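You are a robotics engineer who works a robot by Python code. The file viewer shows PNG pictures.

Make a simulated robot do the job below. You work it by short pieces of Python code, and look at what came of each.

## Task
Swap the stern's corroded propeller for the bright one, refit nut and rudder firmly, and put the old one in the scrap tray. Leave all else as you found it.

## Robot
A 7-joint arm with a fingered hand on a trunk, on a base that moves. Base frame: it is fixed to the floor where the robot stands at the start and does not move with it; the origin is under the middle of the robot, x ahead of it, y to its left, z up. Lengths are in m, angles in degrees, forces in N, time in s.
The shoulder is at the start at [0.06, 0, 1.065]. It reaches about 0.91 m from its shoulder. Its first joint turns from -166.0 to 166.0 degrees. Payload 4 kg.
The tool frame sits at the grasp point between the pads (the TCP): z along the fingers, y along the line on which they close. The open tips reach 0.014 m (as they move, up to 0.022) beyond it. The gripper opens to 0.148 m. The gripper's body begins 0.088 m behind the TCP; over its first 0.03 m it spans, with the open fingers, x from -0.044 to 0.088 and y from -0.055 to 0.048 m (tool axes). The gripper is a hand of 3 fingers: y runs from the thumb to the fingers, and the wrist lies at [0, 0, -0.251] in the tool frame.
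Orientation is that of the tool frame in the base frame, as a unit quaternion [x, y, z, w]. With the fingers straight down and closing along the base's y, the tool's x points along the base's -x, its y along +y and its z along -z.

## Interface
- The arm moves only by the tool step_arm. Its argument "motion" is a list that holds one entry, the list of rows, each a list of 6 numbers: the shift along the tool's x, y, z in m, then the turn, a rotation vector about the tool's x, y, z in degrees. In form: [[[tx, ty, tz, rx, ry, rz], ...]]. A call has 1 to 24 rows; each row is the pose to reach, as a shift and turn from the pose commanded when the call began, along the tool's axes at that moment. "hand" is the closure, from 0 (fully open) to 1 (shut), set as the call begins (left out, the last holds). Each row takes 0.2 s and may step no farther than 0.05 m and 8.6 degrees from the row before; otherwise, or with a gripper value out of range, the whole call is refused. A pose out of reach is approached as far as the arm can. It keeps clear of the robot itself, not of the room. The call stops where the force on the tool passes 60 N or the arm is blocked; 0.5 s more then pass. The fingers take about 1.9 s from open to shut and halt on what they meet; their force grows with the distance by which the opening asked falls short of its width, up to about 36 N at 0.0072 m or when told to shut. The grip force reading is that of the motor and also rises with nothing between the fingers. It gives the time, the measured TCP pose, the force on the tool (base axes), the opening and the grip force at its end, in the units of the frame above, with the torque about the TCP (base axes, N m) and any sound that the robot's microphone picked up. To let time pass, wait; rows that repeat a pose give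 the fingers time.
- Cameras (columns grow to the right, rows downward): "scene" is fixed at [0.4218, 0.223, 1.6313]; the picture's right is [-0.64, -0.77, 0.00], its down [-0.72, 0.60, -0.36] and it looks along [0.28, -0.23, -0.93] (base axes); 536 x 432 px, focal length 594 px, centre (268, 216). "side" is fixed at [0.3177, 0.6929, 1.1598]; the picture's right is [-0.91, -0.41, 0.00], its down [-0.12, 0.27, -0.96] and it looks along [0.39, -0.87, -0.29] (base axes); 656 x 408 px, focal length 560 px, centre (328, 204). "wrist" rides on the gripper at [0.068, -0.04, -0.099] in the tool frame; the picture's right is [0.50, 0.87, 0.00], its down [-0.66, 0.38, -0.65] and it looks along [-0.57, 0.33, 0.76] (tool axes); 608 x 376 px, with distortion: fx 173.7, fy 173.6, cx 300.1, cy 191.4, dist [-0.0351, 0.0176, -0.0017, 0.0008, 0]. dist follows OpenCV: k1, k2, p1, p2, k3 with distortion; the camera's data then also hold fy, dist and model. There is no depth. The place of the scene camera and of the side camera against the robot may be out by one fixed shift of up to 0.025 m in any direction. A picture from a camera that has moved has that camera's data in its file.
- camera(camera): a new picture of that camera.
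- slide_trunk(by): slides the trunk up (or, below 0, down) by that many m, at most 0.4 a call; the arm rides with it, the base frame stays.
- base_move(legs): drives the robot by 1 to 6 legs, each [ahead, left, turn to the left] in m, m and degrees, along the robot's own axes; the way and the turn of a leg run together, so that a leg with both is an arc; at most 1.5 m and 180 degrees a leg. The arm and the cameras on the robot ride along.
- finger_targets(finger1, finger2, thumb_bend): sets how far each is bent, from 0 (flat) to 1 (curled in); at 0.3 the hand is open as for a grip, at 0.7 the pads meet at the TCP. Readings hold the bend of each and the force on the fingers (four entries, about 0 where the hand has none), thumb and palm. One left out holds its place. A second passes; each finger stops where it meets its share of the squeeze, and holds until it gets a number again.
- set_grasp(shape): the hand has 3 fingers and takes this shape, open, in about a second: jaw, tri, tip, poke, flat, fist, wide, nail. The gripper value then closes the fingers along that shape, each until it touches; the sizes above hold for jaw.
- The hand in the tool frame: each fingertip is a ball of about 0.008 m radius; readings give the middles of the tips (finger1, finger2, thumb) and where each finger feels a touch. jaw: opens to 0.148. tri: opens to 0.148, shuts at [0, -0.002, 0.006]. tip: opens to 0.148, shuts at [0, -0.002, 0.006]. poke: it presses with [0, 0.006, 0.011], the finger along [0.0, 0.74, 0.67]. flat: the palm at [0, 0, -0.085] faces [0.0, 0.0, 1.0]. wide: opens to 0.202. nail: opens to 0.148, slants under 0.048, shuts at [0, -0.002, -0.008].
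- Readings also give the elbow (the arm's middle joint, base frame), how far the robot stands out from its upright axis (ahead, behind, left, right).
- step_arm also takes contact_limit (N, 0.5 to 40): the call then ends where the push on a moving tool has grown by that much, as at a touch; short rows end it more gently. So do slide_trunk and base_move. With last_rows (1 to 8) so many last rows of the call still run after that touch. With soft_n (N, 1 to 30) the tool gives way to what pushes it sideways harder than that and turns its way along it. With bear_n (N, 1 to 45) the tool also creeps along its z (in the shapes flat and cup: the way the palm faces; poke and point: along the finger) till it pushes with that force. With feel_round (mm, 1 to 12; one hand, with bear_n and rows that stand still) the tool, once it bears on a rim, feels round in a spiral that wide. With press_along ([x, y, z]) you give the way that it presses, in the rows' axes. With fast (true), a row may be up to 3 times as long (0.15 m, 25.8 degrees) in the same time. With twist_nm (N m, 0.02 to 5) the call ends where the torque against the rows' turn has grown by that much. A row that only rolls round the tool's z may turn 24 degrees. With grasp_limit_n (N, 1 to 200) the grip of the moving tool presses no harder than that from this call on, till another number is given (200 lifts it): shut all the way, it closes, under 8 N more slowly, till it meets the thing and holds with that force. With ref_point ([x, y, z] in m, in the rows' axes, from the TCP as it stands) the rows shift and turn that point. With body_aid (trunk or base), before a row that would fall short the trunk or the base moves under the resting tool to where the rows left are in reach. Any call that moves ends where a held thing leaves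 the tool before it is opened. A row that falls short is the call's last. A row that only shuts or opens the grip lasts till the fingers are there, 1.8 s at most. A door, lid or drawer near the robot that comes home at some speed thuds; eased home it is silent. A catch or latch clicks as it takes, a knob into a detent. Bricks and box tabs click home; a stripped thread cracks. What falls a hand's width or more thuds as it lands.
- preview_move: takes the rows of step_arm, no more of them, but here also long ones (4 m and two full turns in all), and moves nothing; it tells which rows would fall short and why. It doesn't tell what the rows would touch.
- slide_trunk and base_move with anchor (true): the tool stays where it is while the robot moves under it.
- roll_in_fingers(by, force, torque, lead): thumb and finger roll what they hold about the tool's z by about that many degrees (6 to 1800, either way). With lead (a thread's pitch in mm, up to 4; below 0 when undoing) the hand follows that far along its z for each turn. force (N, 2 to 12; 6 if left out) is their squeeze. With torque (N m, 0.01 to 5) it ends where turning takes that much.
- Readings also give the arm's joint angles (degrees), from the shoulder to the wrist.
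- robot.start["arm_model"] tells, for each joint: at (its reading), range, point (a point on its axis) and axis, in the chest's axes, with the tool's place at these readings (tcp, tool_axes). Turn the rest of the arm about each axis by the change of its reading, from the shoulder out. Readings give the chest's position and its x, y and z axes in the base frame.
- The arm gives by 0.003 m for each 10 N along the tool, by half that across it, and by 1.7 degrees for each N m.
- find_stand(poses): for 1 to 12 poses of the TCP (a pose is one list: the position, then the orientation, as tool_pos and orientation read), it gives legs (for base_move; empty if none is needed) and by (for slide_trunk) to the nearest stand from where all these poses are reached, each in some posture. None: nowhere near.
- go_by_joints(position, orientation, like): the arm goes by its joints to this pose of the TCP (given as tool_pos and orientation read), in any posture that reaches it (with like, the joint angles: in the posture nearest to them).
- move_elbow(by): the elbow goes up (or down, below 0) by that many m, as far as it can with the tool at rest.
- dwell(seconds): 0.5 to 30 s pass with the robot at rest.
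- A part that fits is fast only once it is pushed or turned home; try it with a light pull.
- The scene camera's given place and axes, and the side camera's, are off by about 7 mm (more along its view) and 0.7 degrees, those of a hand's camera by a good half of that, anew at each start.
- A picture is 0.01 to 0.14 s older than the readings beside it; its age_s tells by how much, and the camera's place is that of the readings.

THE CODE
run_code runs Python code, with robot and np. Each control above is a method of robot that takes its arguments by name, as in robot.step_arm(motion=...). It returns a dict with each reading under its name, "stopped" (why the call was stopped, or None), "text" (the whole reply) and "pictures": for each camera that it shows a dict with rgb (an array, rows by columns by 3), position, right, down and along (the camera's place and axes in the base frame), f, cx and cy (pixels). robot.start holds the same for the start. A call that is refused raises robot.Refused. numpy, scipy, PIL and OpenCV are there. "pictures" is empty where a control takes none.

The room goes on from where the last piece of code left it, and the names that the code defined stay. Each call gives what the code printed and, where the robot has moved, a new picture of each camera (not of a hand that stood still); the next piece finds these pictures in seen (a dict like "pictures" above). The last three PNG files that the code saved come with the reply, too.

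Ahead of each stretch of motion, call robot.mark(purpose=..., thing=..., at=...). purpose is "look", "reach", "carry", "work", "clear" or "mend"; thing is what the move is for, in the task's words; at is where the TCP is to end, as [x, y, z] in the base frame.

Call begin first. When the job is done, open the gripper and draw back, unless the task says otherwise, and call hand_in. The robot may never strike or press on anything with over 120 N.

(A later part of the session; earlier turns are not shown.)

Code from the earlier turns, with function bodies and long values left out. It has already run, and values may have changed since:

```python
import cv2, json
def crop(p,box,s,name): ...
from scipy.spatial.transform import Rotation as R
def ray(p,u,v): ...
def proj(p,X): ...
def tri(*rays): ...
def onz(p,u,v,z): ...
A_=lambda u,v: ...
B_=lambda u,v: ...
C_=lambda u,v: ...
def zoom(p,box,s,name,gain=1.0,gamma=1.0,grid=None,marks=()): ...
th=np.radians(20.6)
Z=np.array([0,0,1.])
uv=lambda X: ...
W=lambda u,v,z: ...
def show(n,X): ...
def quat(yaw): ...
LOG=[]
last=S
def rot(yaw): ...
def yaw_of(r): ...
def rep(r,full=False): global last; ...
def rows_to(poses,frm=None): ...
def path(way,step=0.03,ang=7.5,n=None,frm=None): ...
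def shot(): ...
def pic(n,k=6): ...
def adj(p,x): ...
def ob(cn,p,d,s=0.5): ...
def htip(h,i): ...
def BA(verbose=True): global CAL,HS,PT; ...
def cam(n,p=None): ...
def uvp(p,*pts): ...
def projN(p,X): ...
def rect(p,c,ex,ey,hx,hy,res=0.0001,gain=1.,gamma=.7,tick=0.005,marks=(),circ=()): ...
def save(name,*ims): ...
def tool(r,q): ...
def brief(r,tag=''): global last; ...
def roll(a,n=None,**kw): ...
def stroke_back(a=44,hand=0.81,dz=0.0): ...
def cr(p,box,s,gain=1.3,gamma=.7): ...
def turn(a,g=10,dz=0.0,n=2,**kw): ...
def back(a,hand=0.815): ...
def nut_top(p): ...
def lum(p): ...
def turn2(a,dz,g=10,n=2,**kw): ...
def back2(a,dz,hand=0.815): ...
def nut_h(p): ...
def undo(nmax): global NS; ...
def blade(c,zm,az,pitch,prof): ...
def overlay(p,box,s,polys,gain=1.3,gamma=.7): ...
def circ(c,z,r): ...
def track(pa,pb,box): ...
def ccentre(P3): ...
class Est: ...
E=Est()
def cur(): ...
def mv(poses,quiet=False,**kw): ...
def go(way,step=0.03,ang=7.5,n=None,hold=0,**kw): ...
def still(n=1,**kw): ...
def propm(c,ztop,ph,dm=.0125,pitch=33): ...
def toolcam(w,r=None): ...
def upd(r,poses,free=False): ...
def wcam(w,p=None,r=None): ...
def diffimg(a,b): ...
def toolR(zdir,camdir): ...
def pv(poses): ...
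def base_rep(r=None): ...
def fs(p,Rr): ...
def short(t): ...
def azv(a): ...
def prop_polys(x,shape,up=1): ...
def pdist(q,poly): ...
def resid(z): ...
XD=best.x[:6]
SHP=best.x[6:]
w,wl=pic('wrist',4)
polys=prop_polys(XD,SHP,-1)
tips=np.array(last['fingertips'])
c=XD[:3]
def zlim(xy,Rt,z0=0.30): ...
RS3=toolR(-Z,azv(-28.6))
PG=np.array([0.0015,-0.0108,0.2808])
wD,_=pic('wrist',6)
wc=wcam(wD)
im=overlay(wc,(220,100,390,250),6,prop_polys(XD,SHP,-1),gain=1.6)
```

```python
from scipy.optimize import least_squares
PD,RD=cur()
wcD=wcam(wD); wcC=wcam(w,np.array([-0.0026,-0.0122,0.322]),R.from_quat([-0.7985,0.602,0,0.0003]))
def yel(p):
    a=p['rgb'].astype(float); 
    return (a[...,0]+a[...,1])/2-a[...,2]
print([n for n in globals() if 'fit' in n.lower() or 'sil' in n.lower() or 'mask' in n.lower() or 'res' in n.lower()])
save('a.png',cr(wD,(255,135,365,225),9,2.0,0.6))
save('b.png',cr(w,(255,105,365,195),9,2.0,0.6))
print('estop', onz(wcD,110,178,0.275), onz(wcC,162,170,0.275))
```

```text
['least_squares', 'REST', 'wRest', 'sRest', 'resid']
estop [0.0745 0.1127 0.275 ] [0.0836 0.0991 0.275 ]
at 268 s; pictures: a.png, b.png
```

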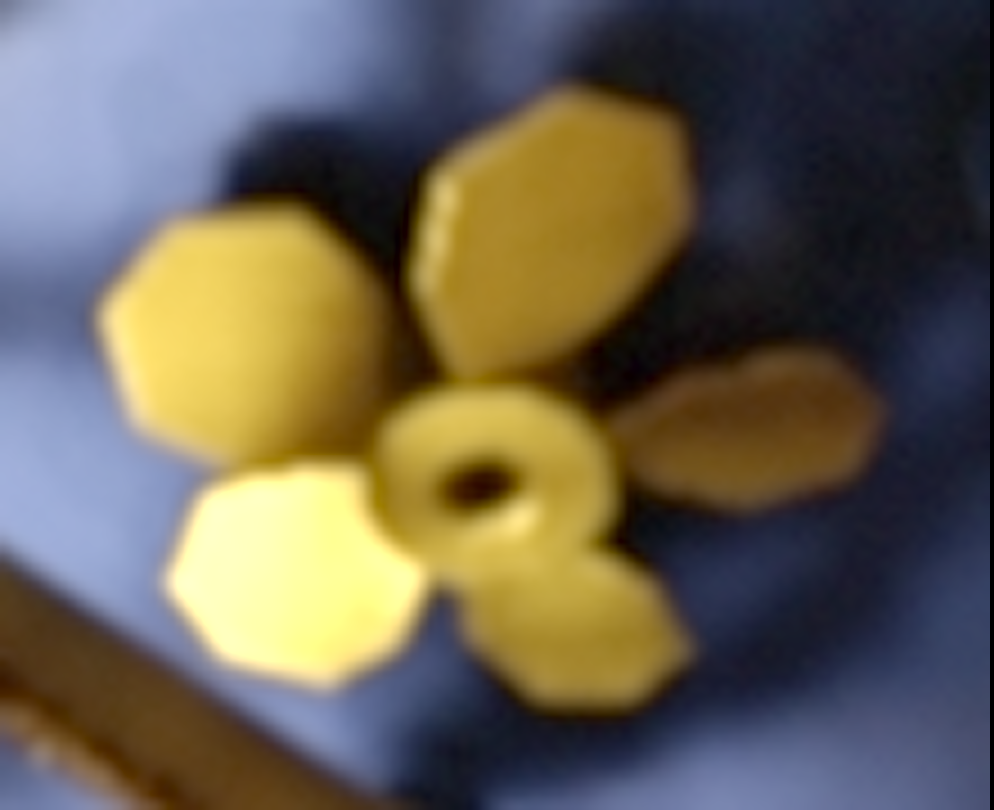

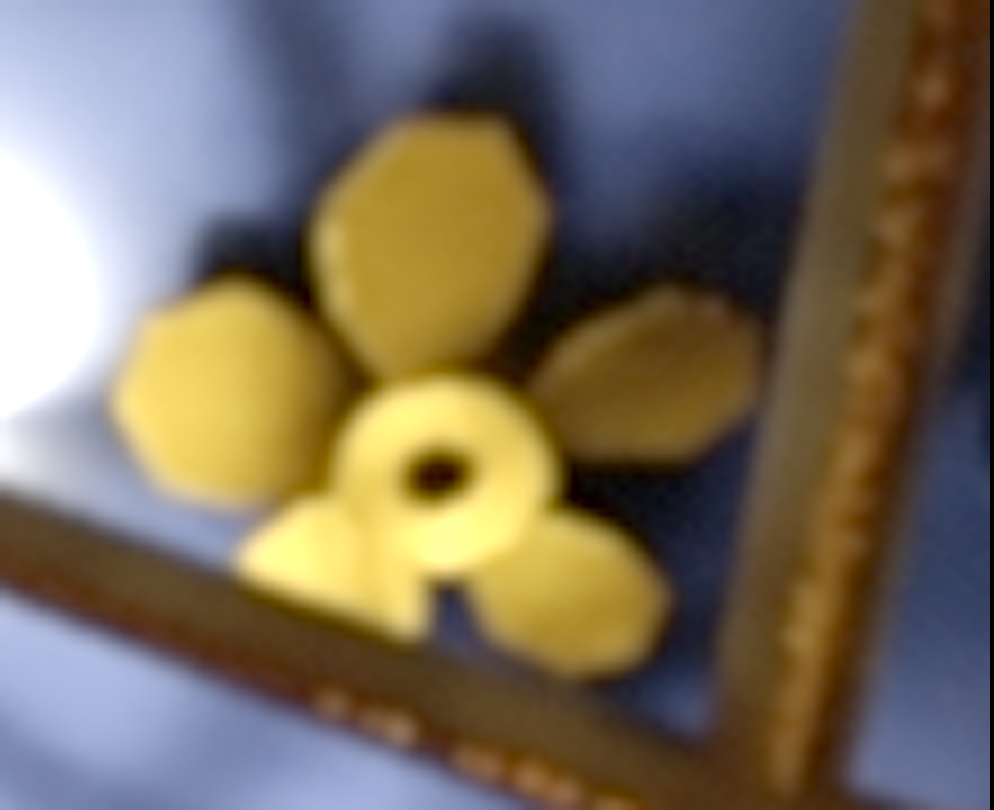

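```python
def pD(x,y): return (255+x/9,135+y/9)
def pC(x,y): return (255+x/9,105+y/9)
pairs={'bore':(pD(480,487),pC(437,475)),'tipTop':(pD(680,108),pC(497,116)),'tipLeft':(pD(98,322),pC(108,395)),'tipRight':(pD(884,410),pC(762,325)),'cornerTop':(pD(572,86),pC(402,118)),'cornerTop2':(pD(697,212),pC(550,212))}
def tri2(ca,a,cb,b):
    A=np.zeros((3,3));B=np.zeros(3)
    for c_,q in((ca,a),(cb,b)):
        d=ray(c_,*q); d=d[1] if isinstance(d,tuple) else d; d=d/np.linalg.norm(d)
        M=np.eye(3)-np.outer(d,d);A+=M;B+=M@np.array(c_['position'])
    return np.linalg.solve(A,B)
for k,(a,b) in pairs.items():
    X=tri2(wcD,a,wcC,b); print(k,X.round(4),np.round(np.array(proj(wcD,X))[:2]-a,2))
```

```text
bore [-0.0044 -0.0133  0.2765] [ 0.04 -0.04]
tipTop [ 0.0166 -0.0407  0.27  ] [-0.11  0.14]
tipLeft [0.025  0.0046 0.2768] [ 0.68 -0.43]
tipRight [-0.0166 -0.0462  0.2717] [ 0.37 -0.38]
cornerTop [ 0.0229 -0.0346  0.2718] [-0.06  0.08]
cornerTop2 [ 0.0052 -0.0379  0.2662] [-0.37  0.44]
at 268 s; pictures: none, as the robot has not moved
```

```python
for r_ in LOG:
    if r_['time_s']>185:
        ft=np.array(r_['fingertips'])
        print(r_['time_s'],uv(np.array(r_['tool_pos'])),'F',r_['ft_force'],'w',r_['gripper_width'],'g',r_['grip_force'],'ff',[r_['finger forces'][i] for i in(0,1,4)],'tipz',ft[:,2],'r',np.hypot(ft[:,0],ft[:,1]).round(4),[l for l in r_['text'].split('\n') if l.startswith(('heard','touch','stopped'))])
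```

```text
186.1 [ 0.7655 -0.2868  0.7575] F [0.1, 0.2, 0.1] w 0.0171 g 10.2 ff [10.5, 9.9, 7.5] tipz [0.006  0.0057 0.0056] r [0.0168 0.0173 0.0146] ['touch: [[0.0078, 0.0055, 0.0055], [-0.0097, 0.0063, 0.0059], [-0.0001, -0.0094, 0.0058]]']
188.0 [ 0.7657 -0.2889  0.7436] F [0.8, -0.5, 1.5] w 0.0176 g 10.5 ff [11.4, 10.9, 7.6] tipz [0.006  0.0057 0.0056] r [0.0168 0.0173 0.0146] ['touch: [[0.0092, 0.0056, 0.0059], [-0.0106, 0.0067, 0.0069], [0.0001, -0.0093, 0.0054]]', "stopped in row 7: the force on the tool changed by as much as was asked; the commanded pose now lies on the row's line, as far along as the tool got"]
189.5 [ 0.7657 -0.2888  0.7436] F [0.4, 0.1, 0.0] w 0.0307 g 0.1 ff [0.1, 0.0, 0.5] tipz [0.0056 0.0055 0.0053] r [0.0243 0.0254 0.023 ] ['touch: [-, -, [-0.0001, -0.0244, 0.0143]]']
192.6 [ 0.6652 -0.1152  0.8764] F [-0.3, -0.1, 0.2] w 0.0272 g 0.0 ff [0.0, 0.0, 0.1] tipz [0.0061 0.0066 0.005 ] r [0.0214 0.0219 0.0213] []
195.0 [ 0.6643 -0.1169  0.8554] F [0.0, -0.6, 1.2] w 0.0277 g 0.0 ff [0.0, 0.0, 1.2] tipz [0.0061 0.0066 0.005 ] r [0.0214 0.0219 0.0213] ['touch: [-, -, [-0.005, -0.0236, 0.0146]]', "stopped in row 9: the force on the tool changed by as much as was asked; the commanded pose now lies on the row's line, as far along as the tool got"]
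196.1 [ 0.6631 -0.1163  0.8565] F [-2.3, 0.5, 3.0] w 0.0138 g 8.8 ff [3.8, 3.5, 6.0] tipz [0.0059 0.0062 0.0058] r [0.0158 0.0172 0.0138] ['touch: [[0.0109, 0.0068, 0.0094], [-0.0096, 0.0059, 0.0064], [-0.0029, -0.013, 0.0122]]']
197.8 [ 0.6647 -0.1156  0.8664] F [-2.2, -0.6, -1.2] w 0.0122 g 9.0 ff [8.8, 8.4, 10.3] tipz [0.0063 0.0056 0.0058] r [0.0138 0.0161 0.0138] ['touch: [[0.0083, 0.0047, 0.0085], [-0.0082, 0.0055, 0.007], [-0.0013, -0.0099, 0.008]]']
199.7 [ 0.6654 -0.1181  0.8971] F [0.0, 0.6, -0.8] w 0.0133 g 9.2 ff [9.3, 9.2, 6.7] tipz [0.0053 0.0053 0.0051] r [0.0148 0.0163 0.013 ] ['touch: [[0.0092, 0.0058, 0.0088], [-0.0083, 0.0061, 0.0061], [-0.0009, -0.0082, 0.0061]]']
203.8 [ 0.875  -0.3298  0.7663] F [-0.2, -0.1, 0.6] w 0.0129 g 8.8 ff [10.3, 10.2, 6.5] tipz [0.0053 0.0057 0.0051] r [0.0148 0.016  0.013 ] ['touch: [[0.0087, 0.0057, 0.0067], [-0.0095, 0.0066, 0.0062], [0.0001, -0.007, 0.0063]]']
206.0 [ 0.8754 -0.3291  0.7498] F [0.2, 0.2, -1.2] w 0.0124 g 8.9 ff [10.3, 10.0, 6.2] tipz [0.0053 0.0059 0.0066] r [0.0148 0.0155 0.013 ] ['touch: [[0.0095, 0.0062, 0.0061], [-0.0093, 0.0056, 0.0061], [0.0003, -0.0069, 0.0067]]', "stopped in row 9: the force on the tool changed by as much as was asked; the commanded pose now lies on the row's line, as far along as the tool got"]
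207.8 [ 0.8756 -0.33    0.7663] F [-0.4, -0.1, -0.4] w 0.0281 g 0.0 ff [0.1, 0.0, 0.1] tipz [0.0058 0.0045 0.0058] r [0.0221 0.0219 0.0222] []
210.1 [ 0.7171 -0.3353  0.77  ] F [0.4, 0.2, -0.1] w 0.0281 g 0.1 ff [0.0, 0.0, 0.0] tipz [0.0058 0.0045 0.0061] r [0.0221 0.0219 0.0206] []
212.6 [ 0.7208 -0.334   0.7534] F [-0.5, -0.1, 1.6] w 0.0273 g 0.0 ff [0.0, 1.6, 0.3] tipz [0.0058 0.0064 0.0061] r [0.0221 0.0218 0.0206] ['touch: [-, [-0.0154, 0.0141, 0.015], [0.003, -0.0223, 0.0145]]', "stopped in row 8: the force on the tool changed by as much as was asked; the commanded pose now lies on the row's line, as far along as the tool got"]
213.5 [ 0.7208 -0.3341  0.7537] F [0.2, -0.4, 1.1] w 0.0168 g 10.0 ff [1.8, 2.3, 1.6] tipz [0.0056 0.0056 0.0063] r [0.0159 0.0161 0.0166] ['touch: [[0.0079, 0.0037, 0.0066], [-0.0093, 0.0067, 0.0099], [0.0, -0.0094, 0.0068]]']
214.9 [ 0.7211 -0.3335  0.7831] F [-0.4, 1.0, -0.6] w 0.0165 g 10.5 ff [8.1, 8.3, 8.6] tipz [0.0048 0.0049 0.0057] r [0.0145 0.0146 0.0153] ['touch: [[0.0084, 0.0037, 0.0058], [-0.0078, 0.0039, 0.0064], [0.0, -0.0098, 0.0063]]']
219.0 [ 0.6649 -0.1185  0.8924] F [-0.1, 0.3, -0.5] w 0.0026 g 0.1 ff [0.1, 0.1, 0.0] tipz [0.006  0.0057 0.0061] r [0.0086 0.0079 0.0093] ['heard: thud, thud', 'stopped in row 17: the held thing left the tool; the commanded pose is now the measured one']
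221.6 [ 0.6578 -0.2344  0.919 ] F [2.0, 0.4, -0.2] w 0.0551 g 0.1 ff [0.0, 0.0, 0.0] tipz [0.0064 0.0058 0.0062] r [0.0358 0.0359 0.0359] []
225.9 [0.5869 0.0306 1.0198] F [0.2, 0.0, -0.3] w 0.1184 g 0.0 ff [0.1, 0.0, 0.0] tipz [0.0059 0.0061 0.0057] r [0.0671 0.0669 0.0661] []
228.0 [0.3312 0.1279 1.0195] F [0.0, 0.3, -0.6] w 0.1184 g 0.1 ff [0.0, 0.0, 0.0] tipz [0.0059 0.0061 0.0057] r [0.0671 0.0669 0.0661] []
231.1 [0.3604 0.0218 1.0004] F [-0.4, 0.3, -1.1] w 0.148 g 0.0 ff [0.0, 0.1, 0.0] tipz [0.0055 0.0054 0.0066] r [0.0824 0.0827 0.0819] []
236.4 [ 0.46   -0.0042  0.8399] F [0.3, -0.1, -0.4] w 0.148 g 0.1 ff [0.1, 0.0, 0.0] tipz [0.0055 0.0054 0.0066] r [0.0824 0.0827 0.0819] []
239.9 [ 0.2847 -0.1372  0.4996] F [-0.7, -0.1, 0.4] w 0.148 g 0.0 ff [0.0, 0.0, 0.0] tipz [0.0055 0.0054 0.0066] r [0.0824 0.0827 0.0819] []
242.9 [ 0.0234 -0.3032  0.4864] F [-0.3, 0.2, -0.2] w 0.0951 g 0.1 ff [0.0, 0.1, 0.0] tipz [0.006  0.0056 0.0067] r [0.0551 0.0554 0.0562] []
252.4 [ 0.0234 -0.3025  0.3463] F [0.3, -0.4, -0.5] w 0.0951 g 0.0 ff [0.1, 0.1, 0.1] tipz [0.006  0.0056 0.0067] r [0.0551 0.0554 0.0562] []
264.9 [-0.006  -0.0089  0.3243] F [-0.6, -0.2, 0.3] w 0.0951 g 0.1 ff [0.0, 0.0, 0.0] tipz [0.006  0.0056 0.0067] r [0.0551 0.0554 0.0562] []
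266.2 [-0.0064 -0.0108  0.3219] F [0.4, 0.7, -0.1] w 0.0951 g 0.0 ff [0.0, 0.1, 0.0] tipz [0.006  0.0056 0.0067] r [0.0551 0.0554 0.0562] []
268.2 [-0.002  -0.0106  0.2812] F [0.1, 0.3, 0.8] w 0.0951 g 0.0 ff [0.0, 0.0, 0.0] tipz [0.006  0.0056 0.0067] r [0.0551 0.0554 0.0562] []
at 268 s; pictures: none, as the robot has not moved
```

```python
import re
tips=np.array([[0.0478,0.0277,0.006],[-0.0478,0.0277,0.006],[0,-0.0555,0.006]])
def lim(xy,Rt):
    t=robot.preview_move(motion=[rows_to([(np.r_[xy,0.305],Rt),(np.r_[xy,0.262],Rt)])])['text']
    m=re.search(r'short by ([\d.]+) m and ([\d.]+)',t)
    return (0.262+float(m.group(1)),float(m.group(2))) if m else t[:100]
for az,tl in [(0,0)]+[(a,10) for a in range(0,360,60)]:
    a=np.radians(az+31.7)
    Rt=R.from_rotvec(np.radians(tl)*np.array([-np.sin(a),np.cos(a),0]))*RS3
    L=lim(PG[:2],Rt)
    print(az,tl,L,(L[0]+Rt.apply(tips)[:,2]).round(4) if not isinstance(L,str) else '')
for xy in([0.03,-0.04],[0.03,0.02],[-0.02,-0.05],[0.08,-0.08],[0.1,-0.14]):
    print(xy,lim(np.array(xy),RS3))
```

```text
0 0 (0.279, 0.0) [0.273 0.273 0.273]
0 10 (0.268, 2.0) [0.2669 0.2669 0.2525]
60 10 (0.267, 2.0) [0.2707 0.2563 0.2563]
120 10 (0.29100000000000004, 0.0) [0.2898 0.2755 0.29  ]
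180 10 (0.28700000000000003, 0.0) [0.2762 0.2763 0.2907]
240 10 (0.28900000000000003, 0.0) [0.2735 0.2879 0.2879]
300 10 (0.28500000000000003, 0.0) [0.2744 0.2887 0.2742]
[0.03, -0.04] (0.28, 0.0)
[0.03, 0.02] (0.274, 0.0)
[-0.02, -0.05] (0.28, 0.0)
[0.08, -0.08] (0.28, 0.0)
[0.1, -0.14] (0.281, 0.0)
at 268 s; pictures: scene, wrist, side
```

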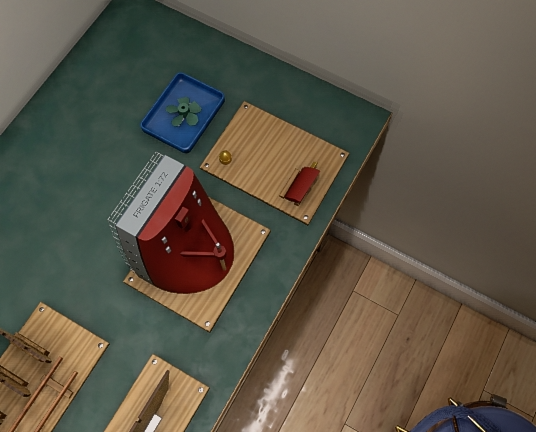

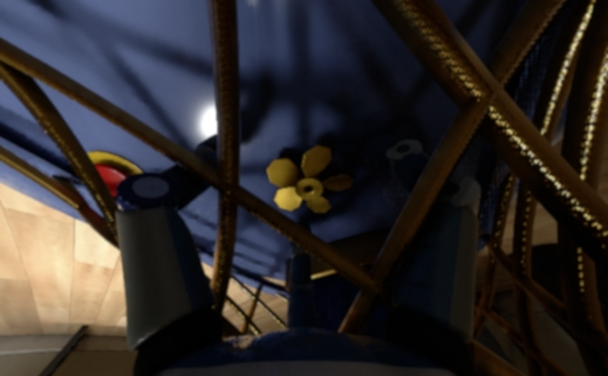

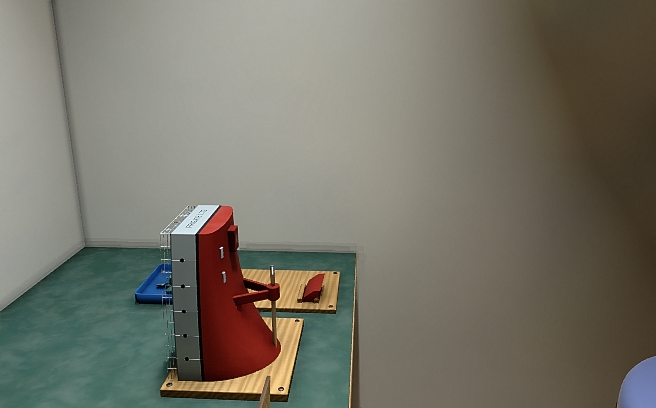

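```python
robot.mark(purpose='reach',thing='bright propeller',at=[float(E.p[0]),float(E.p[1]),0.280])
p0,r0=cur()
r=mv([(np.r_[p0[:2]+np.array([0.0004,0.001]),0.2800],r0)]*2,hand=1.0,grasp_limit_n=5)
wG,_=pic('wrist',6)
save('a.png',cr(wG,(225,125,395,245),6,2.0,0.6))
```

```text
t 269.1 uvz [-0.0019 -0.0099  0.2791] yaw 121.1 tilt [-0.15  0.18] F [-0.4  0.9 -0.1] M [ 0.021 -0.029 -0.02 ] w 0.0764 g 0.0 stop None
    finger forces: [0.1, 0.0, 0.0, 0.0, 0.0, 0.1]
    fingertips: [[0.04, 0.0228, 0.0057], [-0.0398, 0.0234, 0.0054], [0.0004, -0.0467, 0.0059]]
    joint angles: [112.7, 118.0, -8.1, 118.6, -8.4, -57.1, 44.1]
    joints allow a turn about the tool's z of: [40.0, -210.0]
    est [-0.0016 -0.0098  0.2797] +- [0.49 0.49 0.49]
at 270 s; pictures: scene, wrist, side, a.png
```

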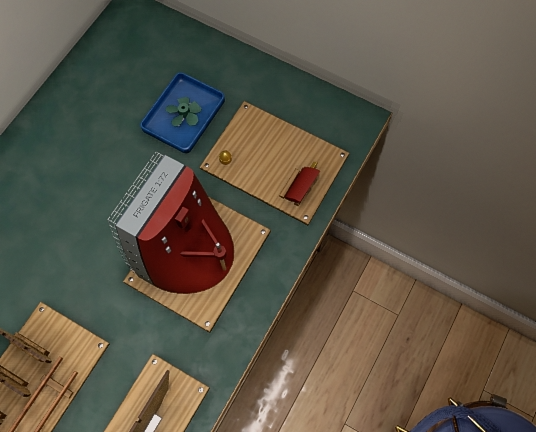

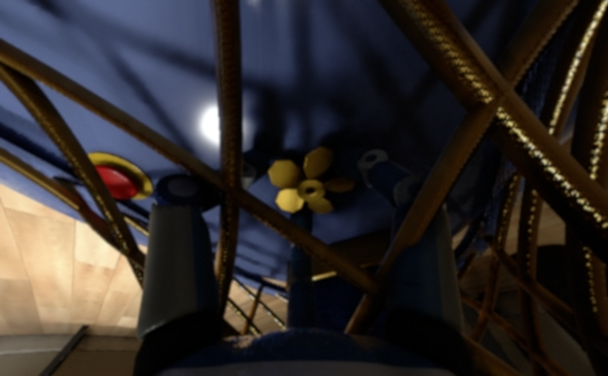

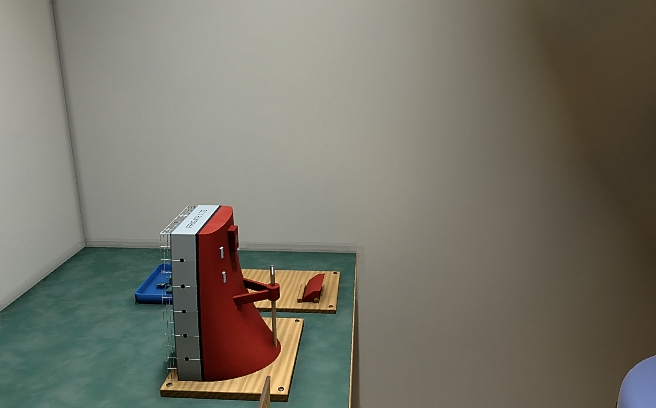

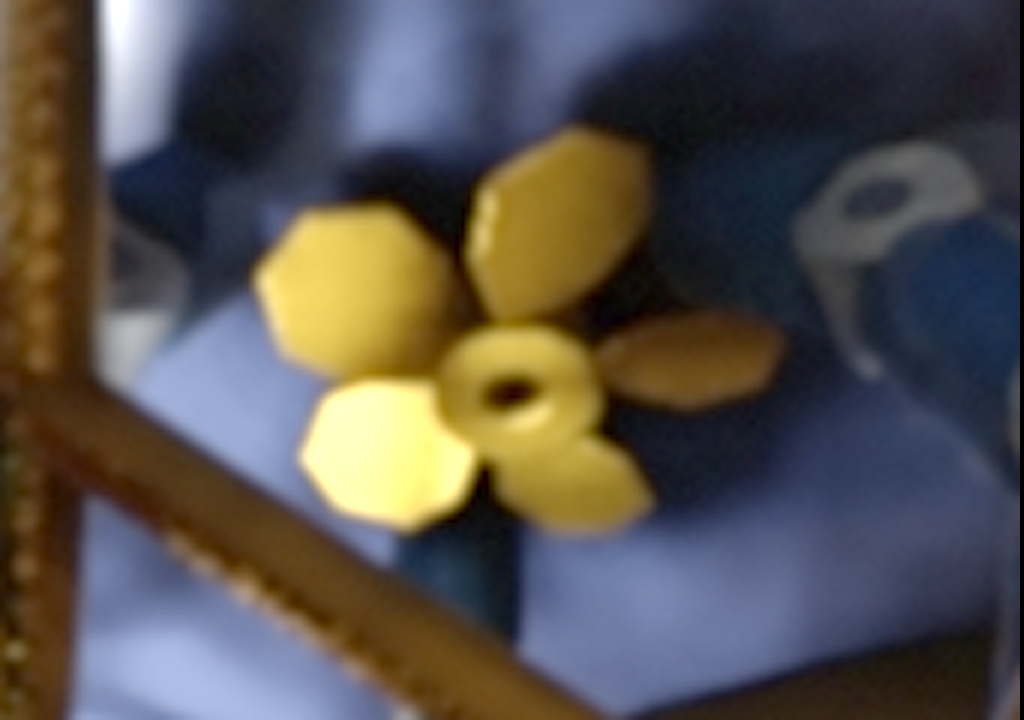

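```python
r=still(2)
wG,_=pic('wrist',4)
save('a.png',cr(wG,(225,125,395,245),6,2.0,0.6))
```

```text
t 270.9 uvz [-0.0019 -0.0102  0.2792] yaw 121.1 tilt [-0.16  0.01] F [-0.6  0.3  0.8] M [-0.021  0.029  0.03 ] w 0.0477 g 5.4 stop None
    mean force: [-0.14, -0.19, 0.36]
    finger forces: [4.9, 4.0, 0.1, 0.0, 3.6, 0.1]
    fingertips: [[0.0261, 0.0153, 0.006], [-0.0246, 0.0151, 0.0068], [0.0001, -0.033, 0.0062]]
    touch: [[0.0242, 0.0141, 0.0071], [-0.023, 0.0122, 0.0047], [-0.0014, -0.0269, 0.0058]]
    joint angles: [112.7, 118.0, -8.1, 118.6, -8.4, -57.2, 44.1]
    joints allow a turn about the tool's z of: [40.0, -210.0]
at 271 s; pictures: scene, wrist, side, a.png
```

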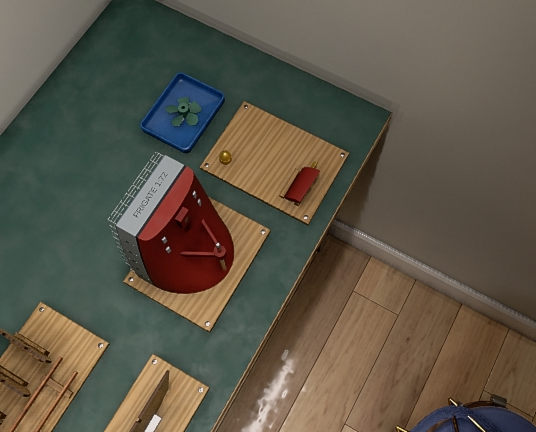

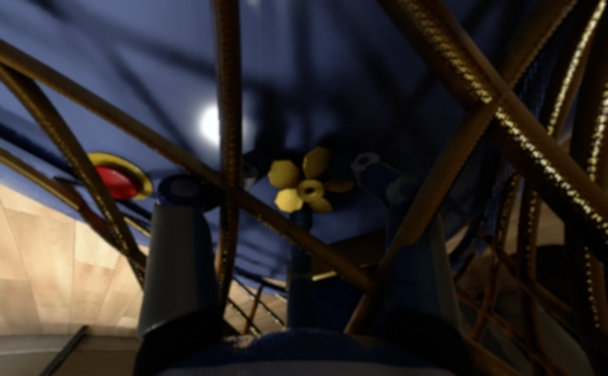

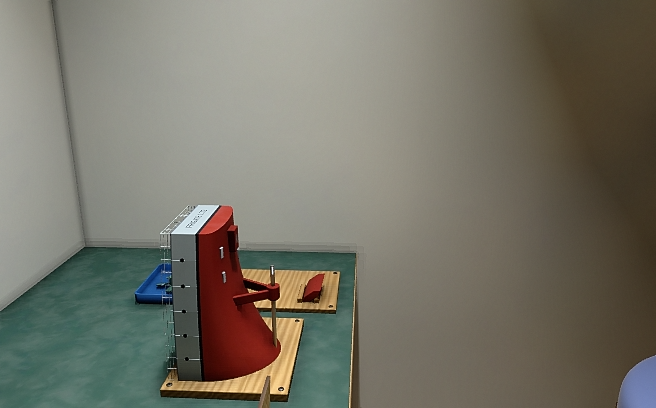

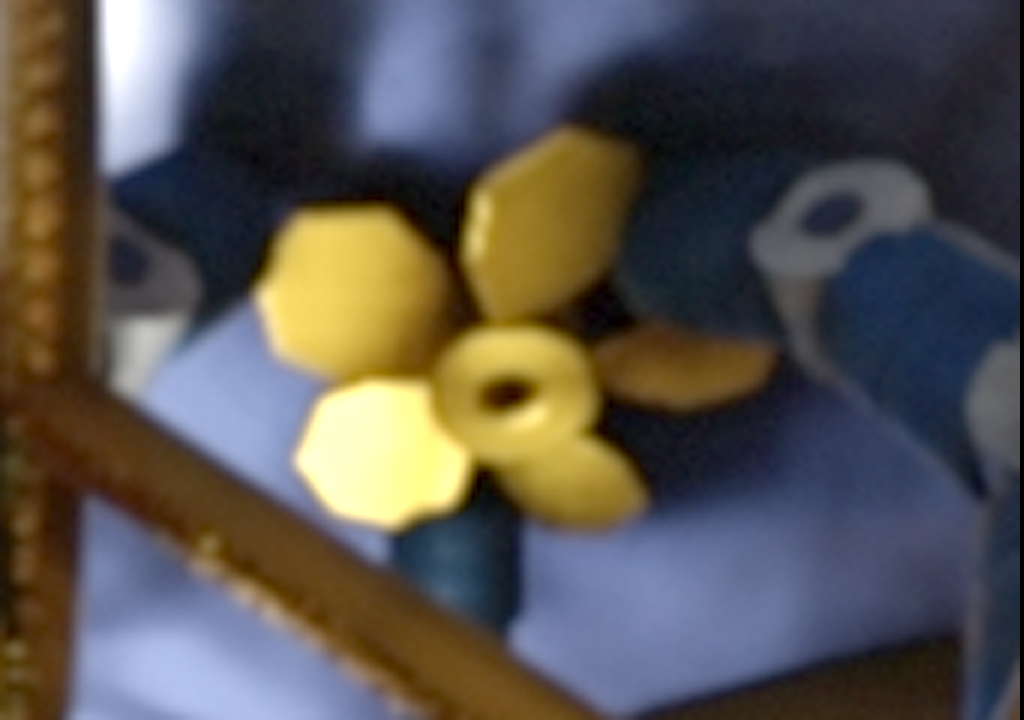

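```python
p0,r0=cur()
robot.mark(purpose='carry',thing='bright propeller',at=[float(p0[0]),float(p0[1]),0.292])
r=go([(np.r_[p0[:2],0.292],r0)],n=3)
wG1,_=pic('wrist',4)
r=rep(robot.dwell(seconds=2.0))
wG2,_=pic('wrist',4)
save('a.png',cr(wG1,(245,135,375,225),4,2.0,0.6),cr(wG2,(245,135,375,225),4,2.0,0.6))
def shift(a,b,box):
    x0,y0,x1,y1=box
    A=np.clip(yel(a)[y0:y1,x0:x1],0,None).astype(np.float32);B=np.clip(yel(b)[y0:y1,x0:x1],0,None).astype(np.float32)
    M=np.eye(2,3,dtype=np.float32)
    cc,M=cv2.findTransformECC(A,B,M,cv2.MOTION_AFFINE)
    c=np.array([(x1-x0)/2,(y1-y0)/2,1]);return (M@c-c[:2]).round(2),M[:,:2].round(3).tolist(),round(cc,3)
bx=(262,140,360,220)
print(shift(wG,wG1,bx));print(shift(wG1,wG2,bx))
```

```text
t 272.0 uvz [-0.0011 -0.0092  0.2919] yaw 121.1 tilt [-0.15  0.18] F [ 0.1  1.  -1.6] M [ 0.002 -0.022 -0.01 ] w 0.0463 g 5.0 stop None
    finger forces: [4.5, 5.7, 0.0, 0.0, 3.8, 0.0]
    fingertips: [[0.0237, 0.0148, 0.0049], [-0.0246, 0.0151, 0.0068], [0.0002, -0.0322, 0.006]]
    touch: [[0.0229, 0.0136, 0.0101], [-0.0235, 0.0123, 0.0055], [0.0, -0.0259, 0.0063]]
    joint angles: [112.5, 116.8, -8.3, 121.1, -8.6, -58.4, 44.1]
    joints allow a turn about the tool's z of: [40.0, -220.0]
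    est [-0.0015 -0.0096  0.292 ] +- [0.47 0.47 0.47]
t 274.0 uvz [-0.0011 -0.0094  0.2919] yaw 121.1 tilt [-0.15  0.18] F [-0.3  0.3  0.1] M [ 0.026  0.012 -0.01 ] w 0.0464 g 5.5 stop None
    mean force: [0.06, -0.01, -0.66]
    finger forces: [4.0, 6.3, 0.1, 0.0, 4.5, 0.0]
    fingertips: [[0.0256, 0.0146, 0.0061], [-0.025, 0.0137, 0.0054], [0.0002, -0.0322, 0.006]]
    touch: [[0.0225, 0.0129, 0.0095], [-0.0241, 0.0117, 0.0049], [-0.0002, -0.0261, 0.0055]]
    joint angles: [112.5, 116.8, -8.3, 121.1, -8.6, -58.4, 44.1]
(array([ 0.88, -0.06]), [[0.9440000057220459, 0.12700000405311584], [0.052000001072883606, 0.8930000066757202]], 0.858)
(array([0.36, 0.41]), [[1.003999948501587, -0.026000000536441803], [0.008999999612569809, 1.003000020980835]], 0.997)
at 274 s; pictures: scene, wrist, side, a.png
```

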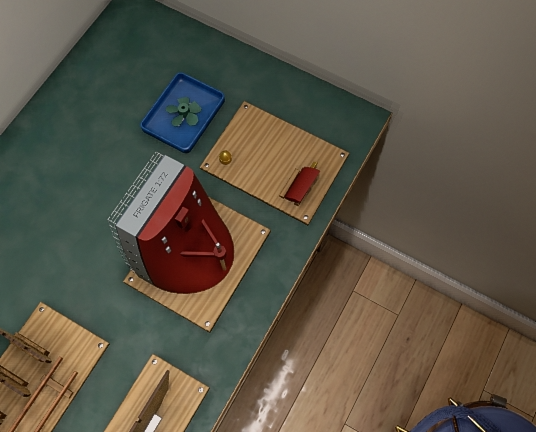

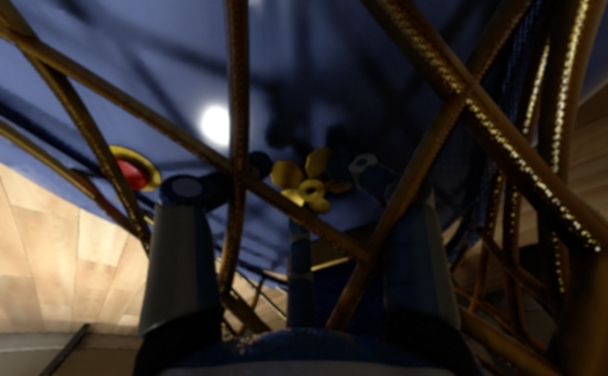

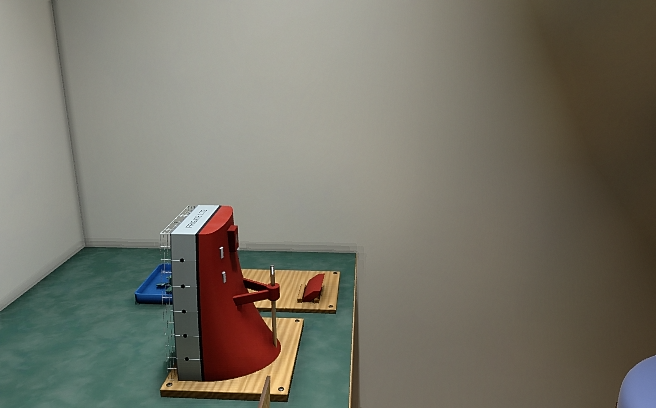

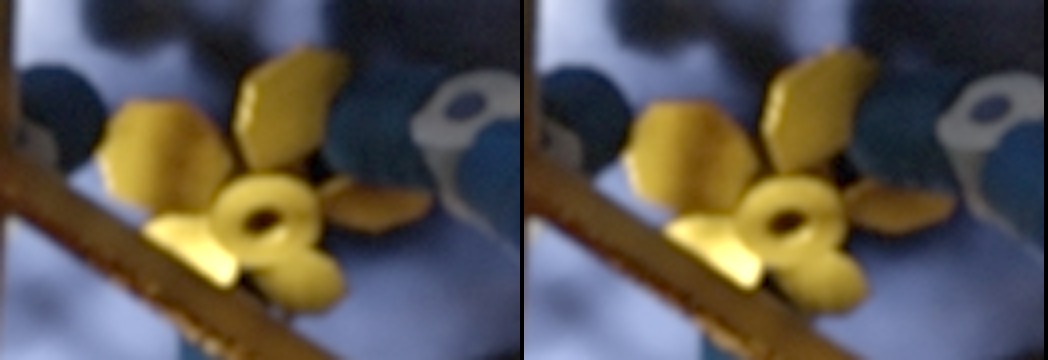

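```python
from scipy.ndimage import map_coordinates, gaussian_filter
def ych(p):
    a=p['rgb'].astype(float)/255; y=np.clip(a[...,1]-a[...,2]*0.9,0,None)
    return np.sqrt(y+0.004)
def model_pts(x,B,pt,hb,rb,up):
    """B: blade outline (n,2). returns list of closed 3d polys"""
    Rm=R.from_rotvec([x[3],x[4],0])*R.from_euler('z',x[5])
    L=np.c_[B[:,0],B[:,1]*np.cos(pt),B[:,1]*np.sin(pt)]
    out=[x[:3]+Rm.apply(R.from_euler('z',72*k,degrees=True).apply(L)) for k in range(5)]
    t=np.linspace(0,2*np.pi,25)[:-1]
    out.append(x[:3]+Rm.apply(np.stack([rb*np.cos(t),rb*np.sin(t),0*t-up*hb],1)))
    out.append(x[:3]+Rm.apply(np.stack([.0028*np.cos(t),.0028*np.sin(t),0*t-up*hb],1)))
    return out
# hand-picked outline points
def Z9(l,o): return np.array([(o[0]+x/9,o[1]+y/9) for x,y in l])
obsD={4:[(412,270),(422,215),(440,172),(505,125),(572,86),(630,93),(680,108),(690,160),(697,212),(660,272),(620,320),(428,325)],
      0:[(290,203),(225,205),(165,215),(128,268),(98,322),(110,372),(128,420),(170,445),(340,245)],
      1:[(205,487),(182,535),(165,580),(190,622),(215,660),(270,677),(325,688),(365,670),(400,648),(418,612)],
      2:[(462,620),(500,668),(545,705),(585,714),(625,712),(660,686),(692,655),(678,618),(655,582)],
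      3:[(690,492),(745,510),(800,498),(855,480),(872,445),(884,410),(860,378),(835,350),(790,348),(745,357),(680,378)],
      5:[(378,450),(400,410),(450,386),(510,382),(570,400),(608,440),(620,490),(372,490),(390,535)]}
obsC={4:[(312,235),(325,200),(360,155),(402,118),(450,114),(497,116),(525,160),(550,212),(535,270),(515,315),(318,285),(345,340)],
      0:[(235,277),(190,292),(145,315),(125,352),(108,395),(130,442),(165,488),(210,505),(285,305)],
      2:[(485,625),(525,660),(570,680),(610,672),(645,655),(670,600),(640,555),(600,522)],
      3:[(600,458),(680,462),(725,428),(760,385),(755,320),(685,288),(640,302),(590,332)],
      5:[(335,460),(355,412),(400,380),(455,373),(510,392),(548,435),(557,485)]}
def seg_d(P,Q):
    A=Q;Bq=np.roll(Q,-1,0);d=Bq-A
    t=np.clip(((P[:,None]-A)*d).sum(-1)/(d*d).sum(-1),0,1)
    D=P[:,None]-(A+t[...,None]*d);n=np.linalg.norm(D,axis=-1);i=n.argmin(1)
    s=np.sign(d[i,0]*D[np.arange(len(P)),i,1]-d[i,1]*D[np.arange(len(P)),i,0])
    return n.min(1)*s
def res_obs(camr,obs,o,polys,sc=9):
    out=[]
    for k,l in obs.items():
        Q=np.stack(projN(camr,polys[k]),1); P=np.array([(o[0]+x/sc,o[1]+y/sc) for x,y in l]); out.append(seg_d(P,Q))
    return np.concatenate(out)
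B0=np.array([(9,4.6),(15.6,10),(24,12.3),(31.6,7.5),(34,0),(31.6,-7.5),(24,-12.3),(15.6,-10),(9,-4.6)])*1e-3
def unpack(q): return q[:6],q[6:24].reshape(9,2),q[24],q[25],q[26],q[27:30]
def f(q):
    x,B,pt,hb,rb,dc=unpack(q)
    pl=model_pts(x,B,pt,hb,rb,-1); pl2=[p_+dc for p_ in pl]
    return np.r_[res_obs(wcD,obsD,(255,135),pl),res_obs(wcC,obsC,(255,105),pl2),(B-B0).ravel()/0.003*0.3,dc/0.0008*0.3,(rb-0.011)/0.0004*0.3]
q0=np.r_[XD[:3],0,0,XD[5]+th,B0.ravel(),0.38,0.0067,0.011,0,0,0]
s=least_squares(f,q0,x_scale=np.r_[[1e-3]*3,[.02]*3,[1e-3]*18,.02,1e-3,1e-3,[1e-3]*3],loss='soft_l1',f_scale=0.4)
xB,BB,PT,HB,RB,dc=unpack(s.x)
print(xB[:3].round(4),np.degrees(xB[3:]).round(1),(BB*1e3).round(1).tolist(),np.degrees(PT),HB,RB,dc,np.abs(s.fun).mean())
save('a.png',overlay(wcD,(255,135,365,225),9,model_pts(xB,BB,PT,HB,RB,-1),2.0,0.6))
save('b.png',cr(wG2,(255,135,365,225),9,2.6,0.6))
save('c.png',cr(wG,(255,135,365,225),9,2.6,0.6))
```

```text
[-0.0042 -0.0138  0.2726] [ 0.4  1.4 30.1] [[8.3, 6.2], [18.5, 11.1], [24.9, 11.6], [28.9, 10.6], [34.9, 2.5], [33.3, -6.7], [24.2, -11.9], [16.4, -9.0], [8.6, -5.6]] 17.479388852710752 0.004494382875349682 0.011098691565401475 [-0.0003 -0.0002  0.0001] 0.29835424026299445
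at 274 s; pictures: a.png, b.png, c.png
```

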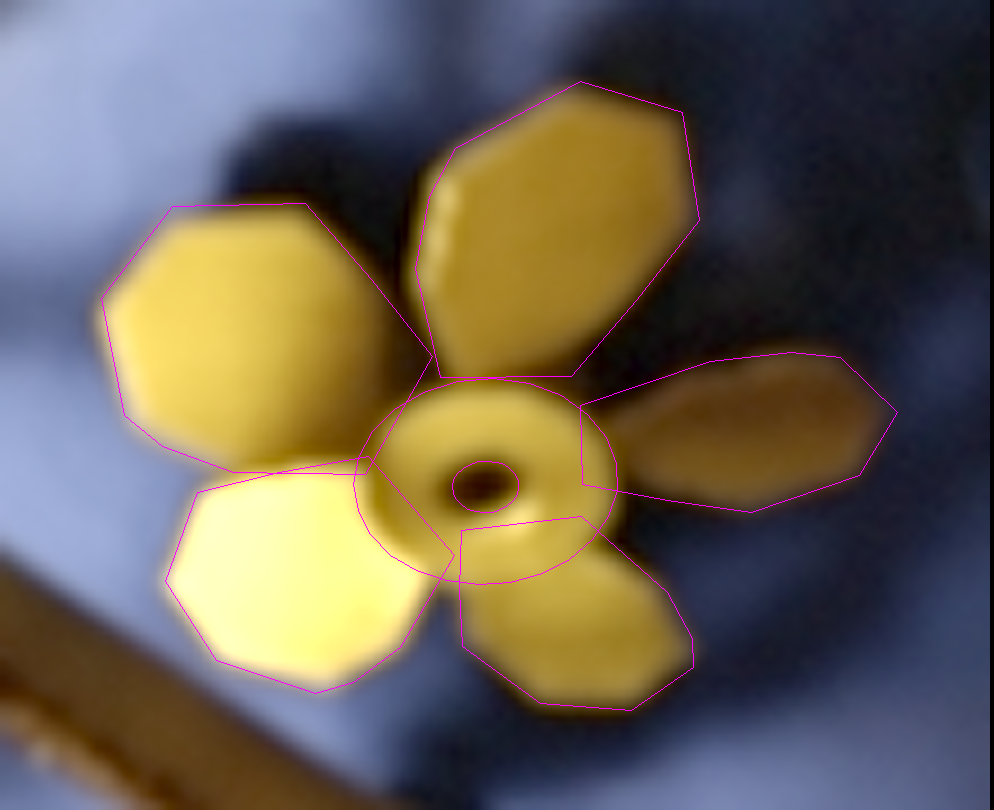

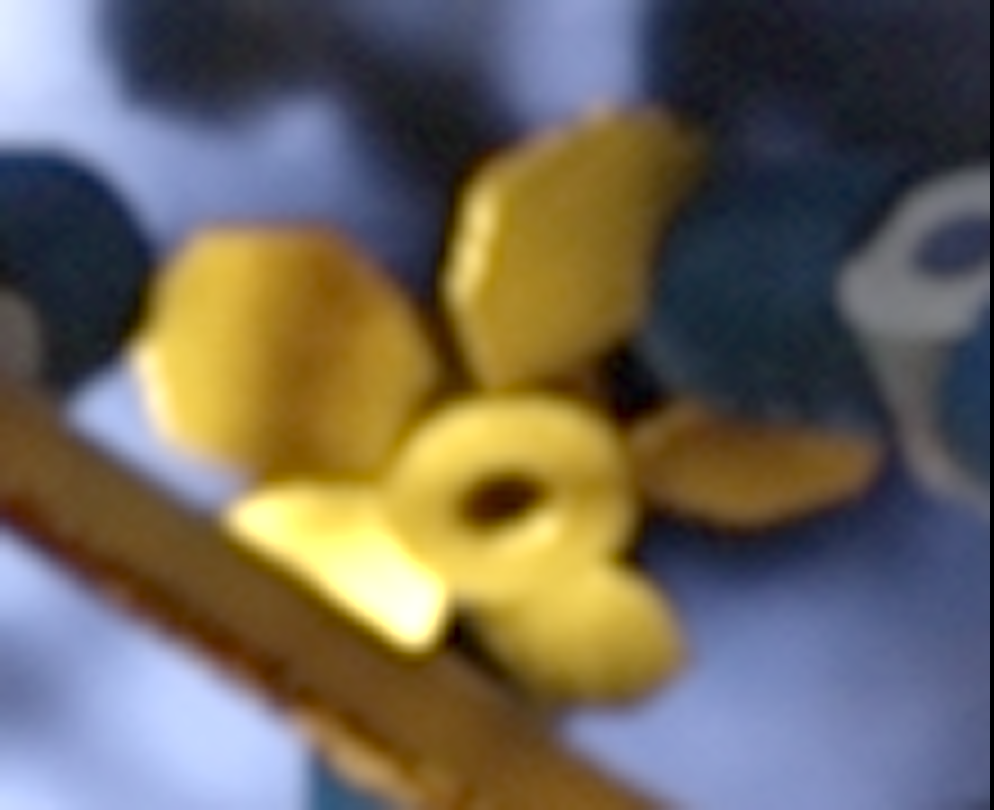

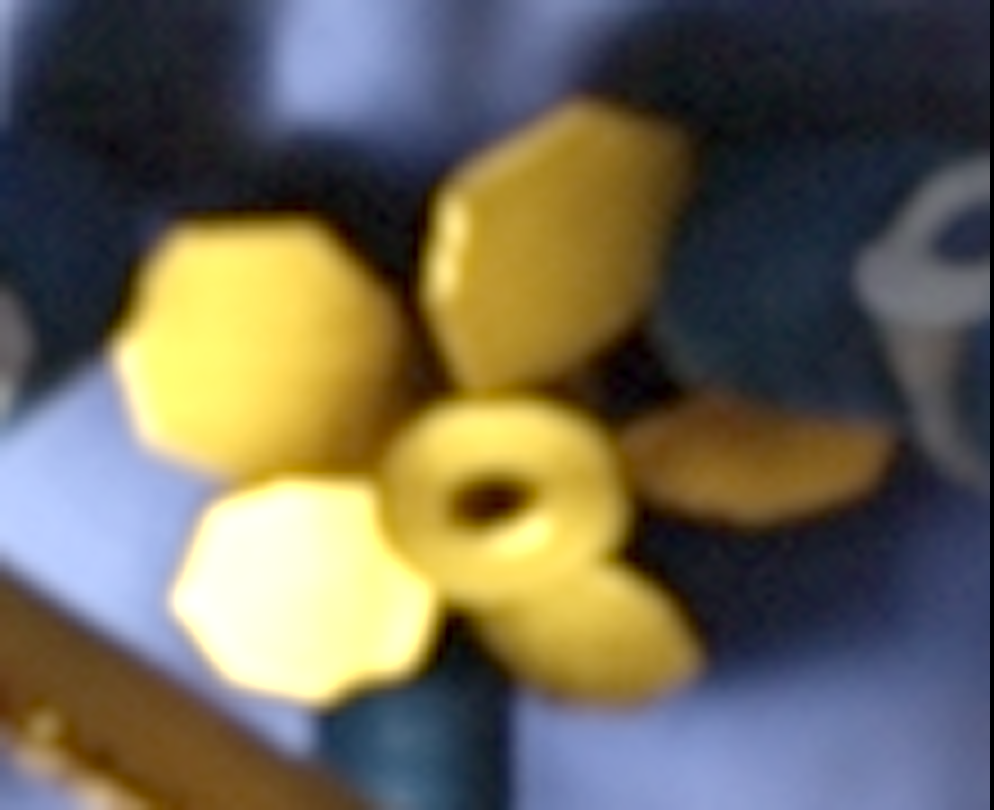

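```python
obsG={4:[(422,270),(430,215),(445,182),(510,140),(580,100),(630,108),(685,132),(438,330)],
      0:[(310,216),(240,217),(178,224),(143,280),(108,352),(120,400),(138,440),(180,462),(360,262)],
      1:[(215,500),(190,548),(168,605),(190,645),(212,678),(262,695),(315,705)],
      2:[(490,645),(550,703),(600,710),(635,708),(700,668),(688,622),(655,582)],
      3:[(690,505),(750,525),(810,510),(862,490),(893,440)],
      5:[(382,470),(405,428),(455,400),(515,394),(575,410),(615,450),(628,500),(385,530)]}
obsG2={4:[(443,275),(455,215),(468,178),(530,143),(598,108),(650,110),(700,135),(460,335)],
      0:[(322,228),(260,225),(200,232),(168,285),(132,355),(142,400),(160,435),(205,458),(385,290)],
      1:[(240,495),(222,520),(425,652),(447,615)],
      2:[(495,655),(545,700),(590,708),(620,705),(682,662),(675,615),(645,582)],
      3:[(690,510),(745,530),(800,515),(850,497),(880,455)],
      5:[(385,475),(415,428),(465,400),(525,392),(585,408),(625,450),(638,495)]}
tc=toolcam(wD)
def fit_tool(obs,x0,up=-1,o=(255,135),sc=9):
    # pose in a frame whose z is -tool z (up when the tool points down)
    Fm=np.diag([1,-1,-1.])
    def f(x): return res_obs(tc,obs,o,[p_@Fm for p_ in model_pts(x,BB,PT,HB,RB,up)],sc)
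    s=least_squares(f,x0,x_scale=[1e-3]*3+[.02]*3,loss='soft_l1',f_scale=0.4)
    return s.x,np.abs(s.fun).mean()
Fm=np.diag([1,-1,-1.])
Rb=R.from_matrix(Fm)*RD.inv()*R.from_rotvec([xB[3],xB[4],0])*R.from_euler('z',xB[5])
x0=np.r_[Fm@RD.inv().apply(xB[:3]-PD),0,0,Rb.as_euler('zxy')[0]]
tipsD={'D':[[0.0476,0.0278,0.006],[-0.0479,0.0279,0.0056],[-0.0003,-0.0562,0.0067]],'G':[[0.0261,0.0153,0.006],[-0.0246,0.0151,0.006],[0.0001,-0.033,0.006]],'G2':[[0.0248,0.0147,0.006],[-0.0248,0.0144,0.006],[0.0002,-0.0322,0.006]]}
for nm,ob in(('D',obsD),('G',obsG),('G2',obsG2)):
    x,e=fit_tool(ob,x0); x0=x
    Rm=R.from_rotvec([x[3],x[4],0])*R.from_euler('z',x[5])
    T=Rm.inv().apply(np.array(tipsD[nm])@Fm-x[:3])
    print(nm,(x[:3]*1e3).round(1),np.degrees(x[3:]).round(1),round(e,2),'tips rho,az,h',[(round(np.hypot(*t[:2])*1e3,1),round(np.degrees(np.arctan2(t[1],t[0]))%72,1),round(t[2]*1e3,1)) for t in T])
save('a.png',overlay(dict(tc,rgb=wG2['rgb']),(255,135,365,225),9,[p_@Fm for p_ in model_pts(x,BB,PT,HB,RB,-1)],2.6,0.6))
```

```text
D [-0.3 -6.6 -8.2] [-0.7  0.8 88.7] 0.35 tips rho,az,h [(np.float64(52.4), np.float64(31.3), np.float64(2.6)), (np.float64(52.2), np.float64(43.4), np.float64(1.7)), (np.float64(62.7), np.float64(1.3), np.float64(2.4))]
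G [-0.1 -7.1 -6.8] [ 0.6  0.6 88.9] 0.55 tips rho,az,h [(np.float64(27.4), np.float64(37.8), np.float64(1.2)), (np.float64(25.8), np.float64(37.1), np.float64(0.6)), (np.float64(40.1), np.float64(0.9), np.float64(0.3))]
G2 [ -2.   -9.9 -10.6] [-0.7  1.1 88.8] 0.53 tips rho,az,h [(np.float64(27.1), np.float64(44.9), np.float64(5.1)), (np.float64(23.3), np.float64(30.3), np.float64(4.1)), (np.float64(42.1), np.float64(70.3), np.float64(5.1))]
at 274 s; pictures: a.png
```

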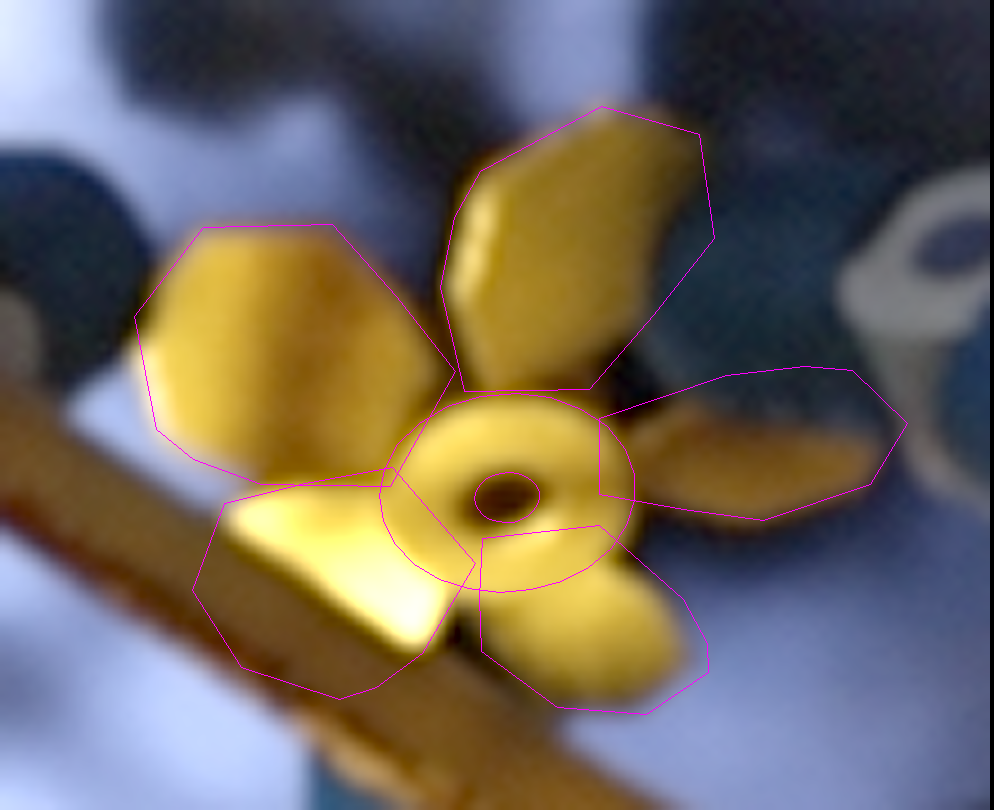

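```python
r=rep(robot.dwell(seconds=3.0))
wG3,_=pic('wrist',6)
print(shift(wG2,wG3,bx))
def flow(a,b,pts,h=7):
    out=[]
    for (x,y) in pts:
        A=ych(a)[y-h:y+h+1,x-h:x+h+1].astype(np.float32);B=ych(b)[y-h:y+h+1,x-h:x+h+1].astype(np.float32)
        M=np.eye(2,3,dtype=np.float32)
        try: cc,M=cv2.findTransformECC(A,B,M,cv2.MOTION_TRANSLATION,(3,100,1e-5),None,1); out.append(tuple(M[:,2].round(2).tolist()))
        except Exception as e: out.append(None)
    return out
PTS=[(311,190),(275,165),(322,150),(347,187),(326,208),(306,162)]
print('hub,left,top,right,BR,topleft'); print(flow(wG1,wG2,PTS)); print(flow(wG2,wG3,PTS))
save('a.png',cr(wG1,(255,135,365,225),4,2.6,0.6),cr(wG2,(255,135,365,225),4,2.6,0.6),cr(wG3,(255,135,365,225),4,2.6,0.6))
```

```text
t 277.0 uvz [-0.0011 -0.0094  0.2919] yaw 121.1 tilt [-0.15  0.18] F [ 0.9 -0.2 -0.5] M [-0.012  0.026 -0.02 ] w 0.0464 g 5.3 stop None
    mean force: [0.04, -0.02, -0.81]
    finger forces: [3.8, 6.1, 0.0, 0.0, 4.6, 0.0]
    fingertips: [[0.0256, 0.0146, 0.0061], [-0.025, 0.0137, 0.0054], [0.0002, -0.0322, 0.006]]
    touch: [[0.0232, 0.0134, 0.0097], [-0.0232, 0.0125, 0.0049], [0.0002, -0.0255, 0.0055]]
    joint angles: [112.5, 116.8, -8.3, 121.1, -8.6, -58.4, 44.1]
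(array([ 0.01, -0.1 ]), [[1.0, 0.004000000189989805], [-0.004999999888241291, 1.0]], 1.0)
hub,left,top,right,BR,topleft
[(0.11999999731779099, 0.28999999165534973), (0.41999998688697815, 0.05999999865889549), (1.5800000429153442, 0.27000001072883606), (-0.1599999964237213, 0.47999998927116394), (-0.30000001192092896, 0.33000001311302185), (0.9300000071525574, 0.3700000047683716)]
[(0.17000000178813934, -0.07999999821186066), (-0.0, 0.029999999329447746), (-0.25999999046325684, 0.05000000074505806), (0.47999998927116394, -0.3400000035762787), (0.2800000011920929, -0.14000000059604645), (-0.07999999821186066, -0.11999999731779099)]
at 277 s; pictures: scene, wrist, side, a.png
```

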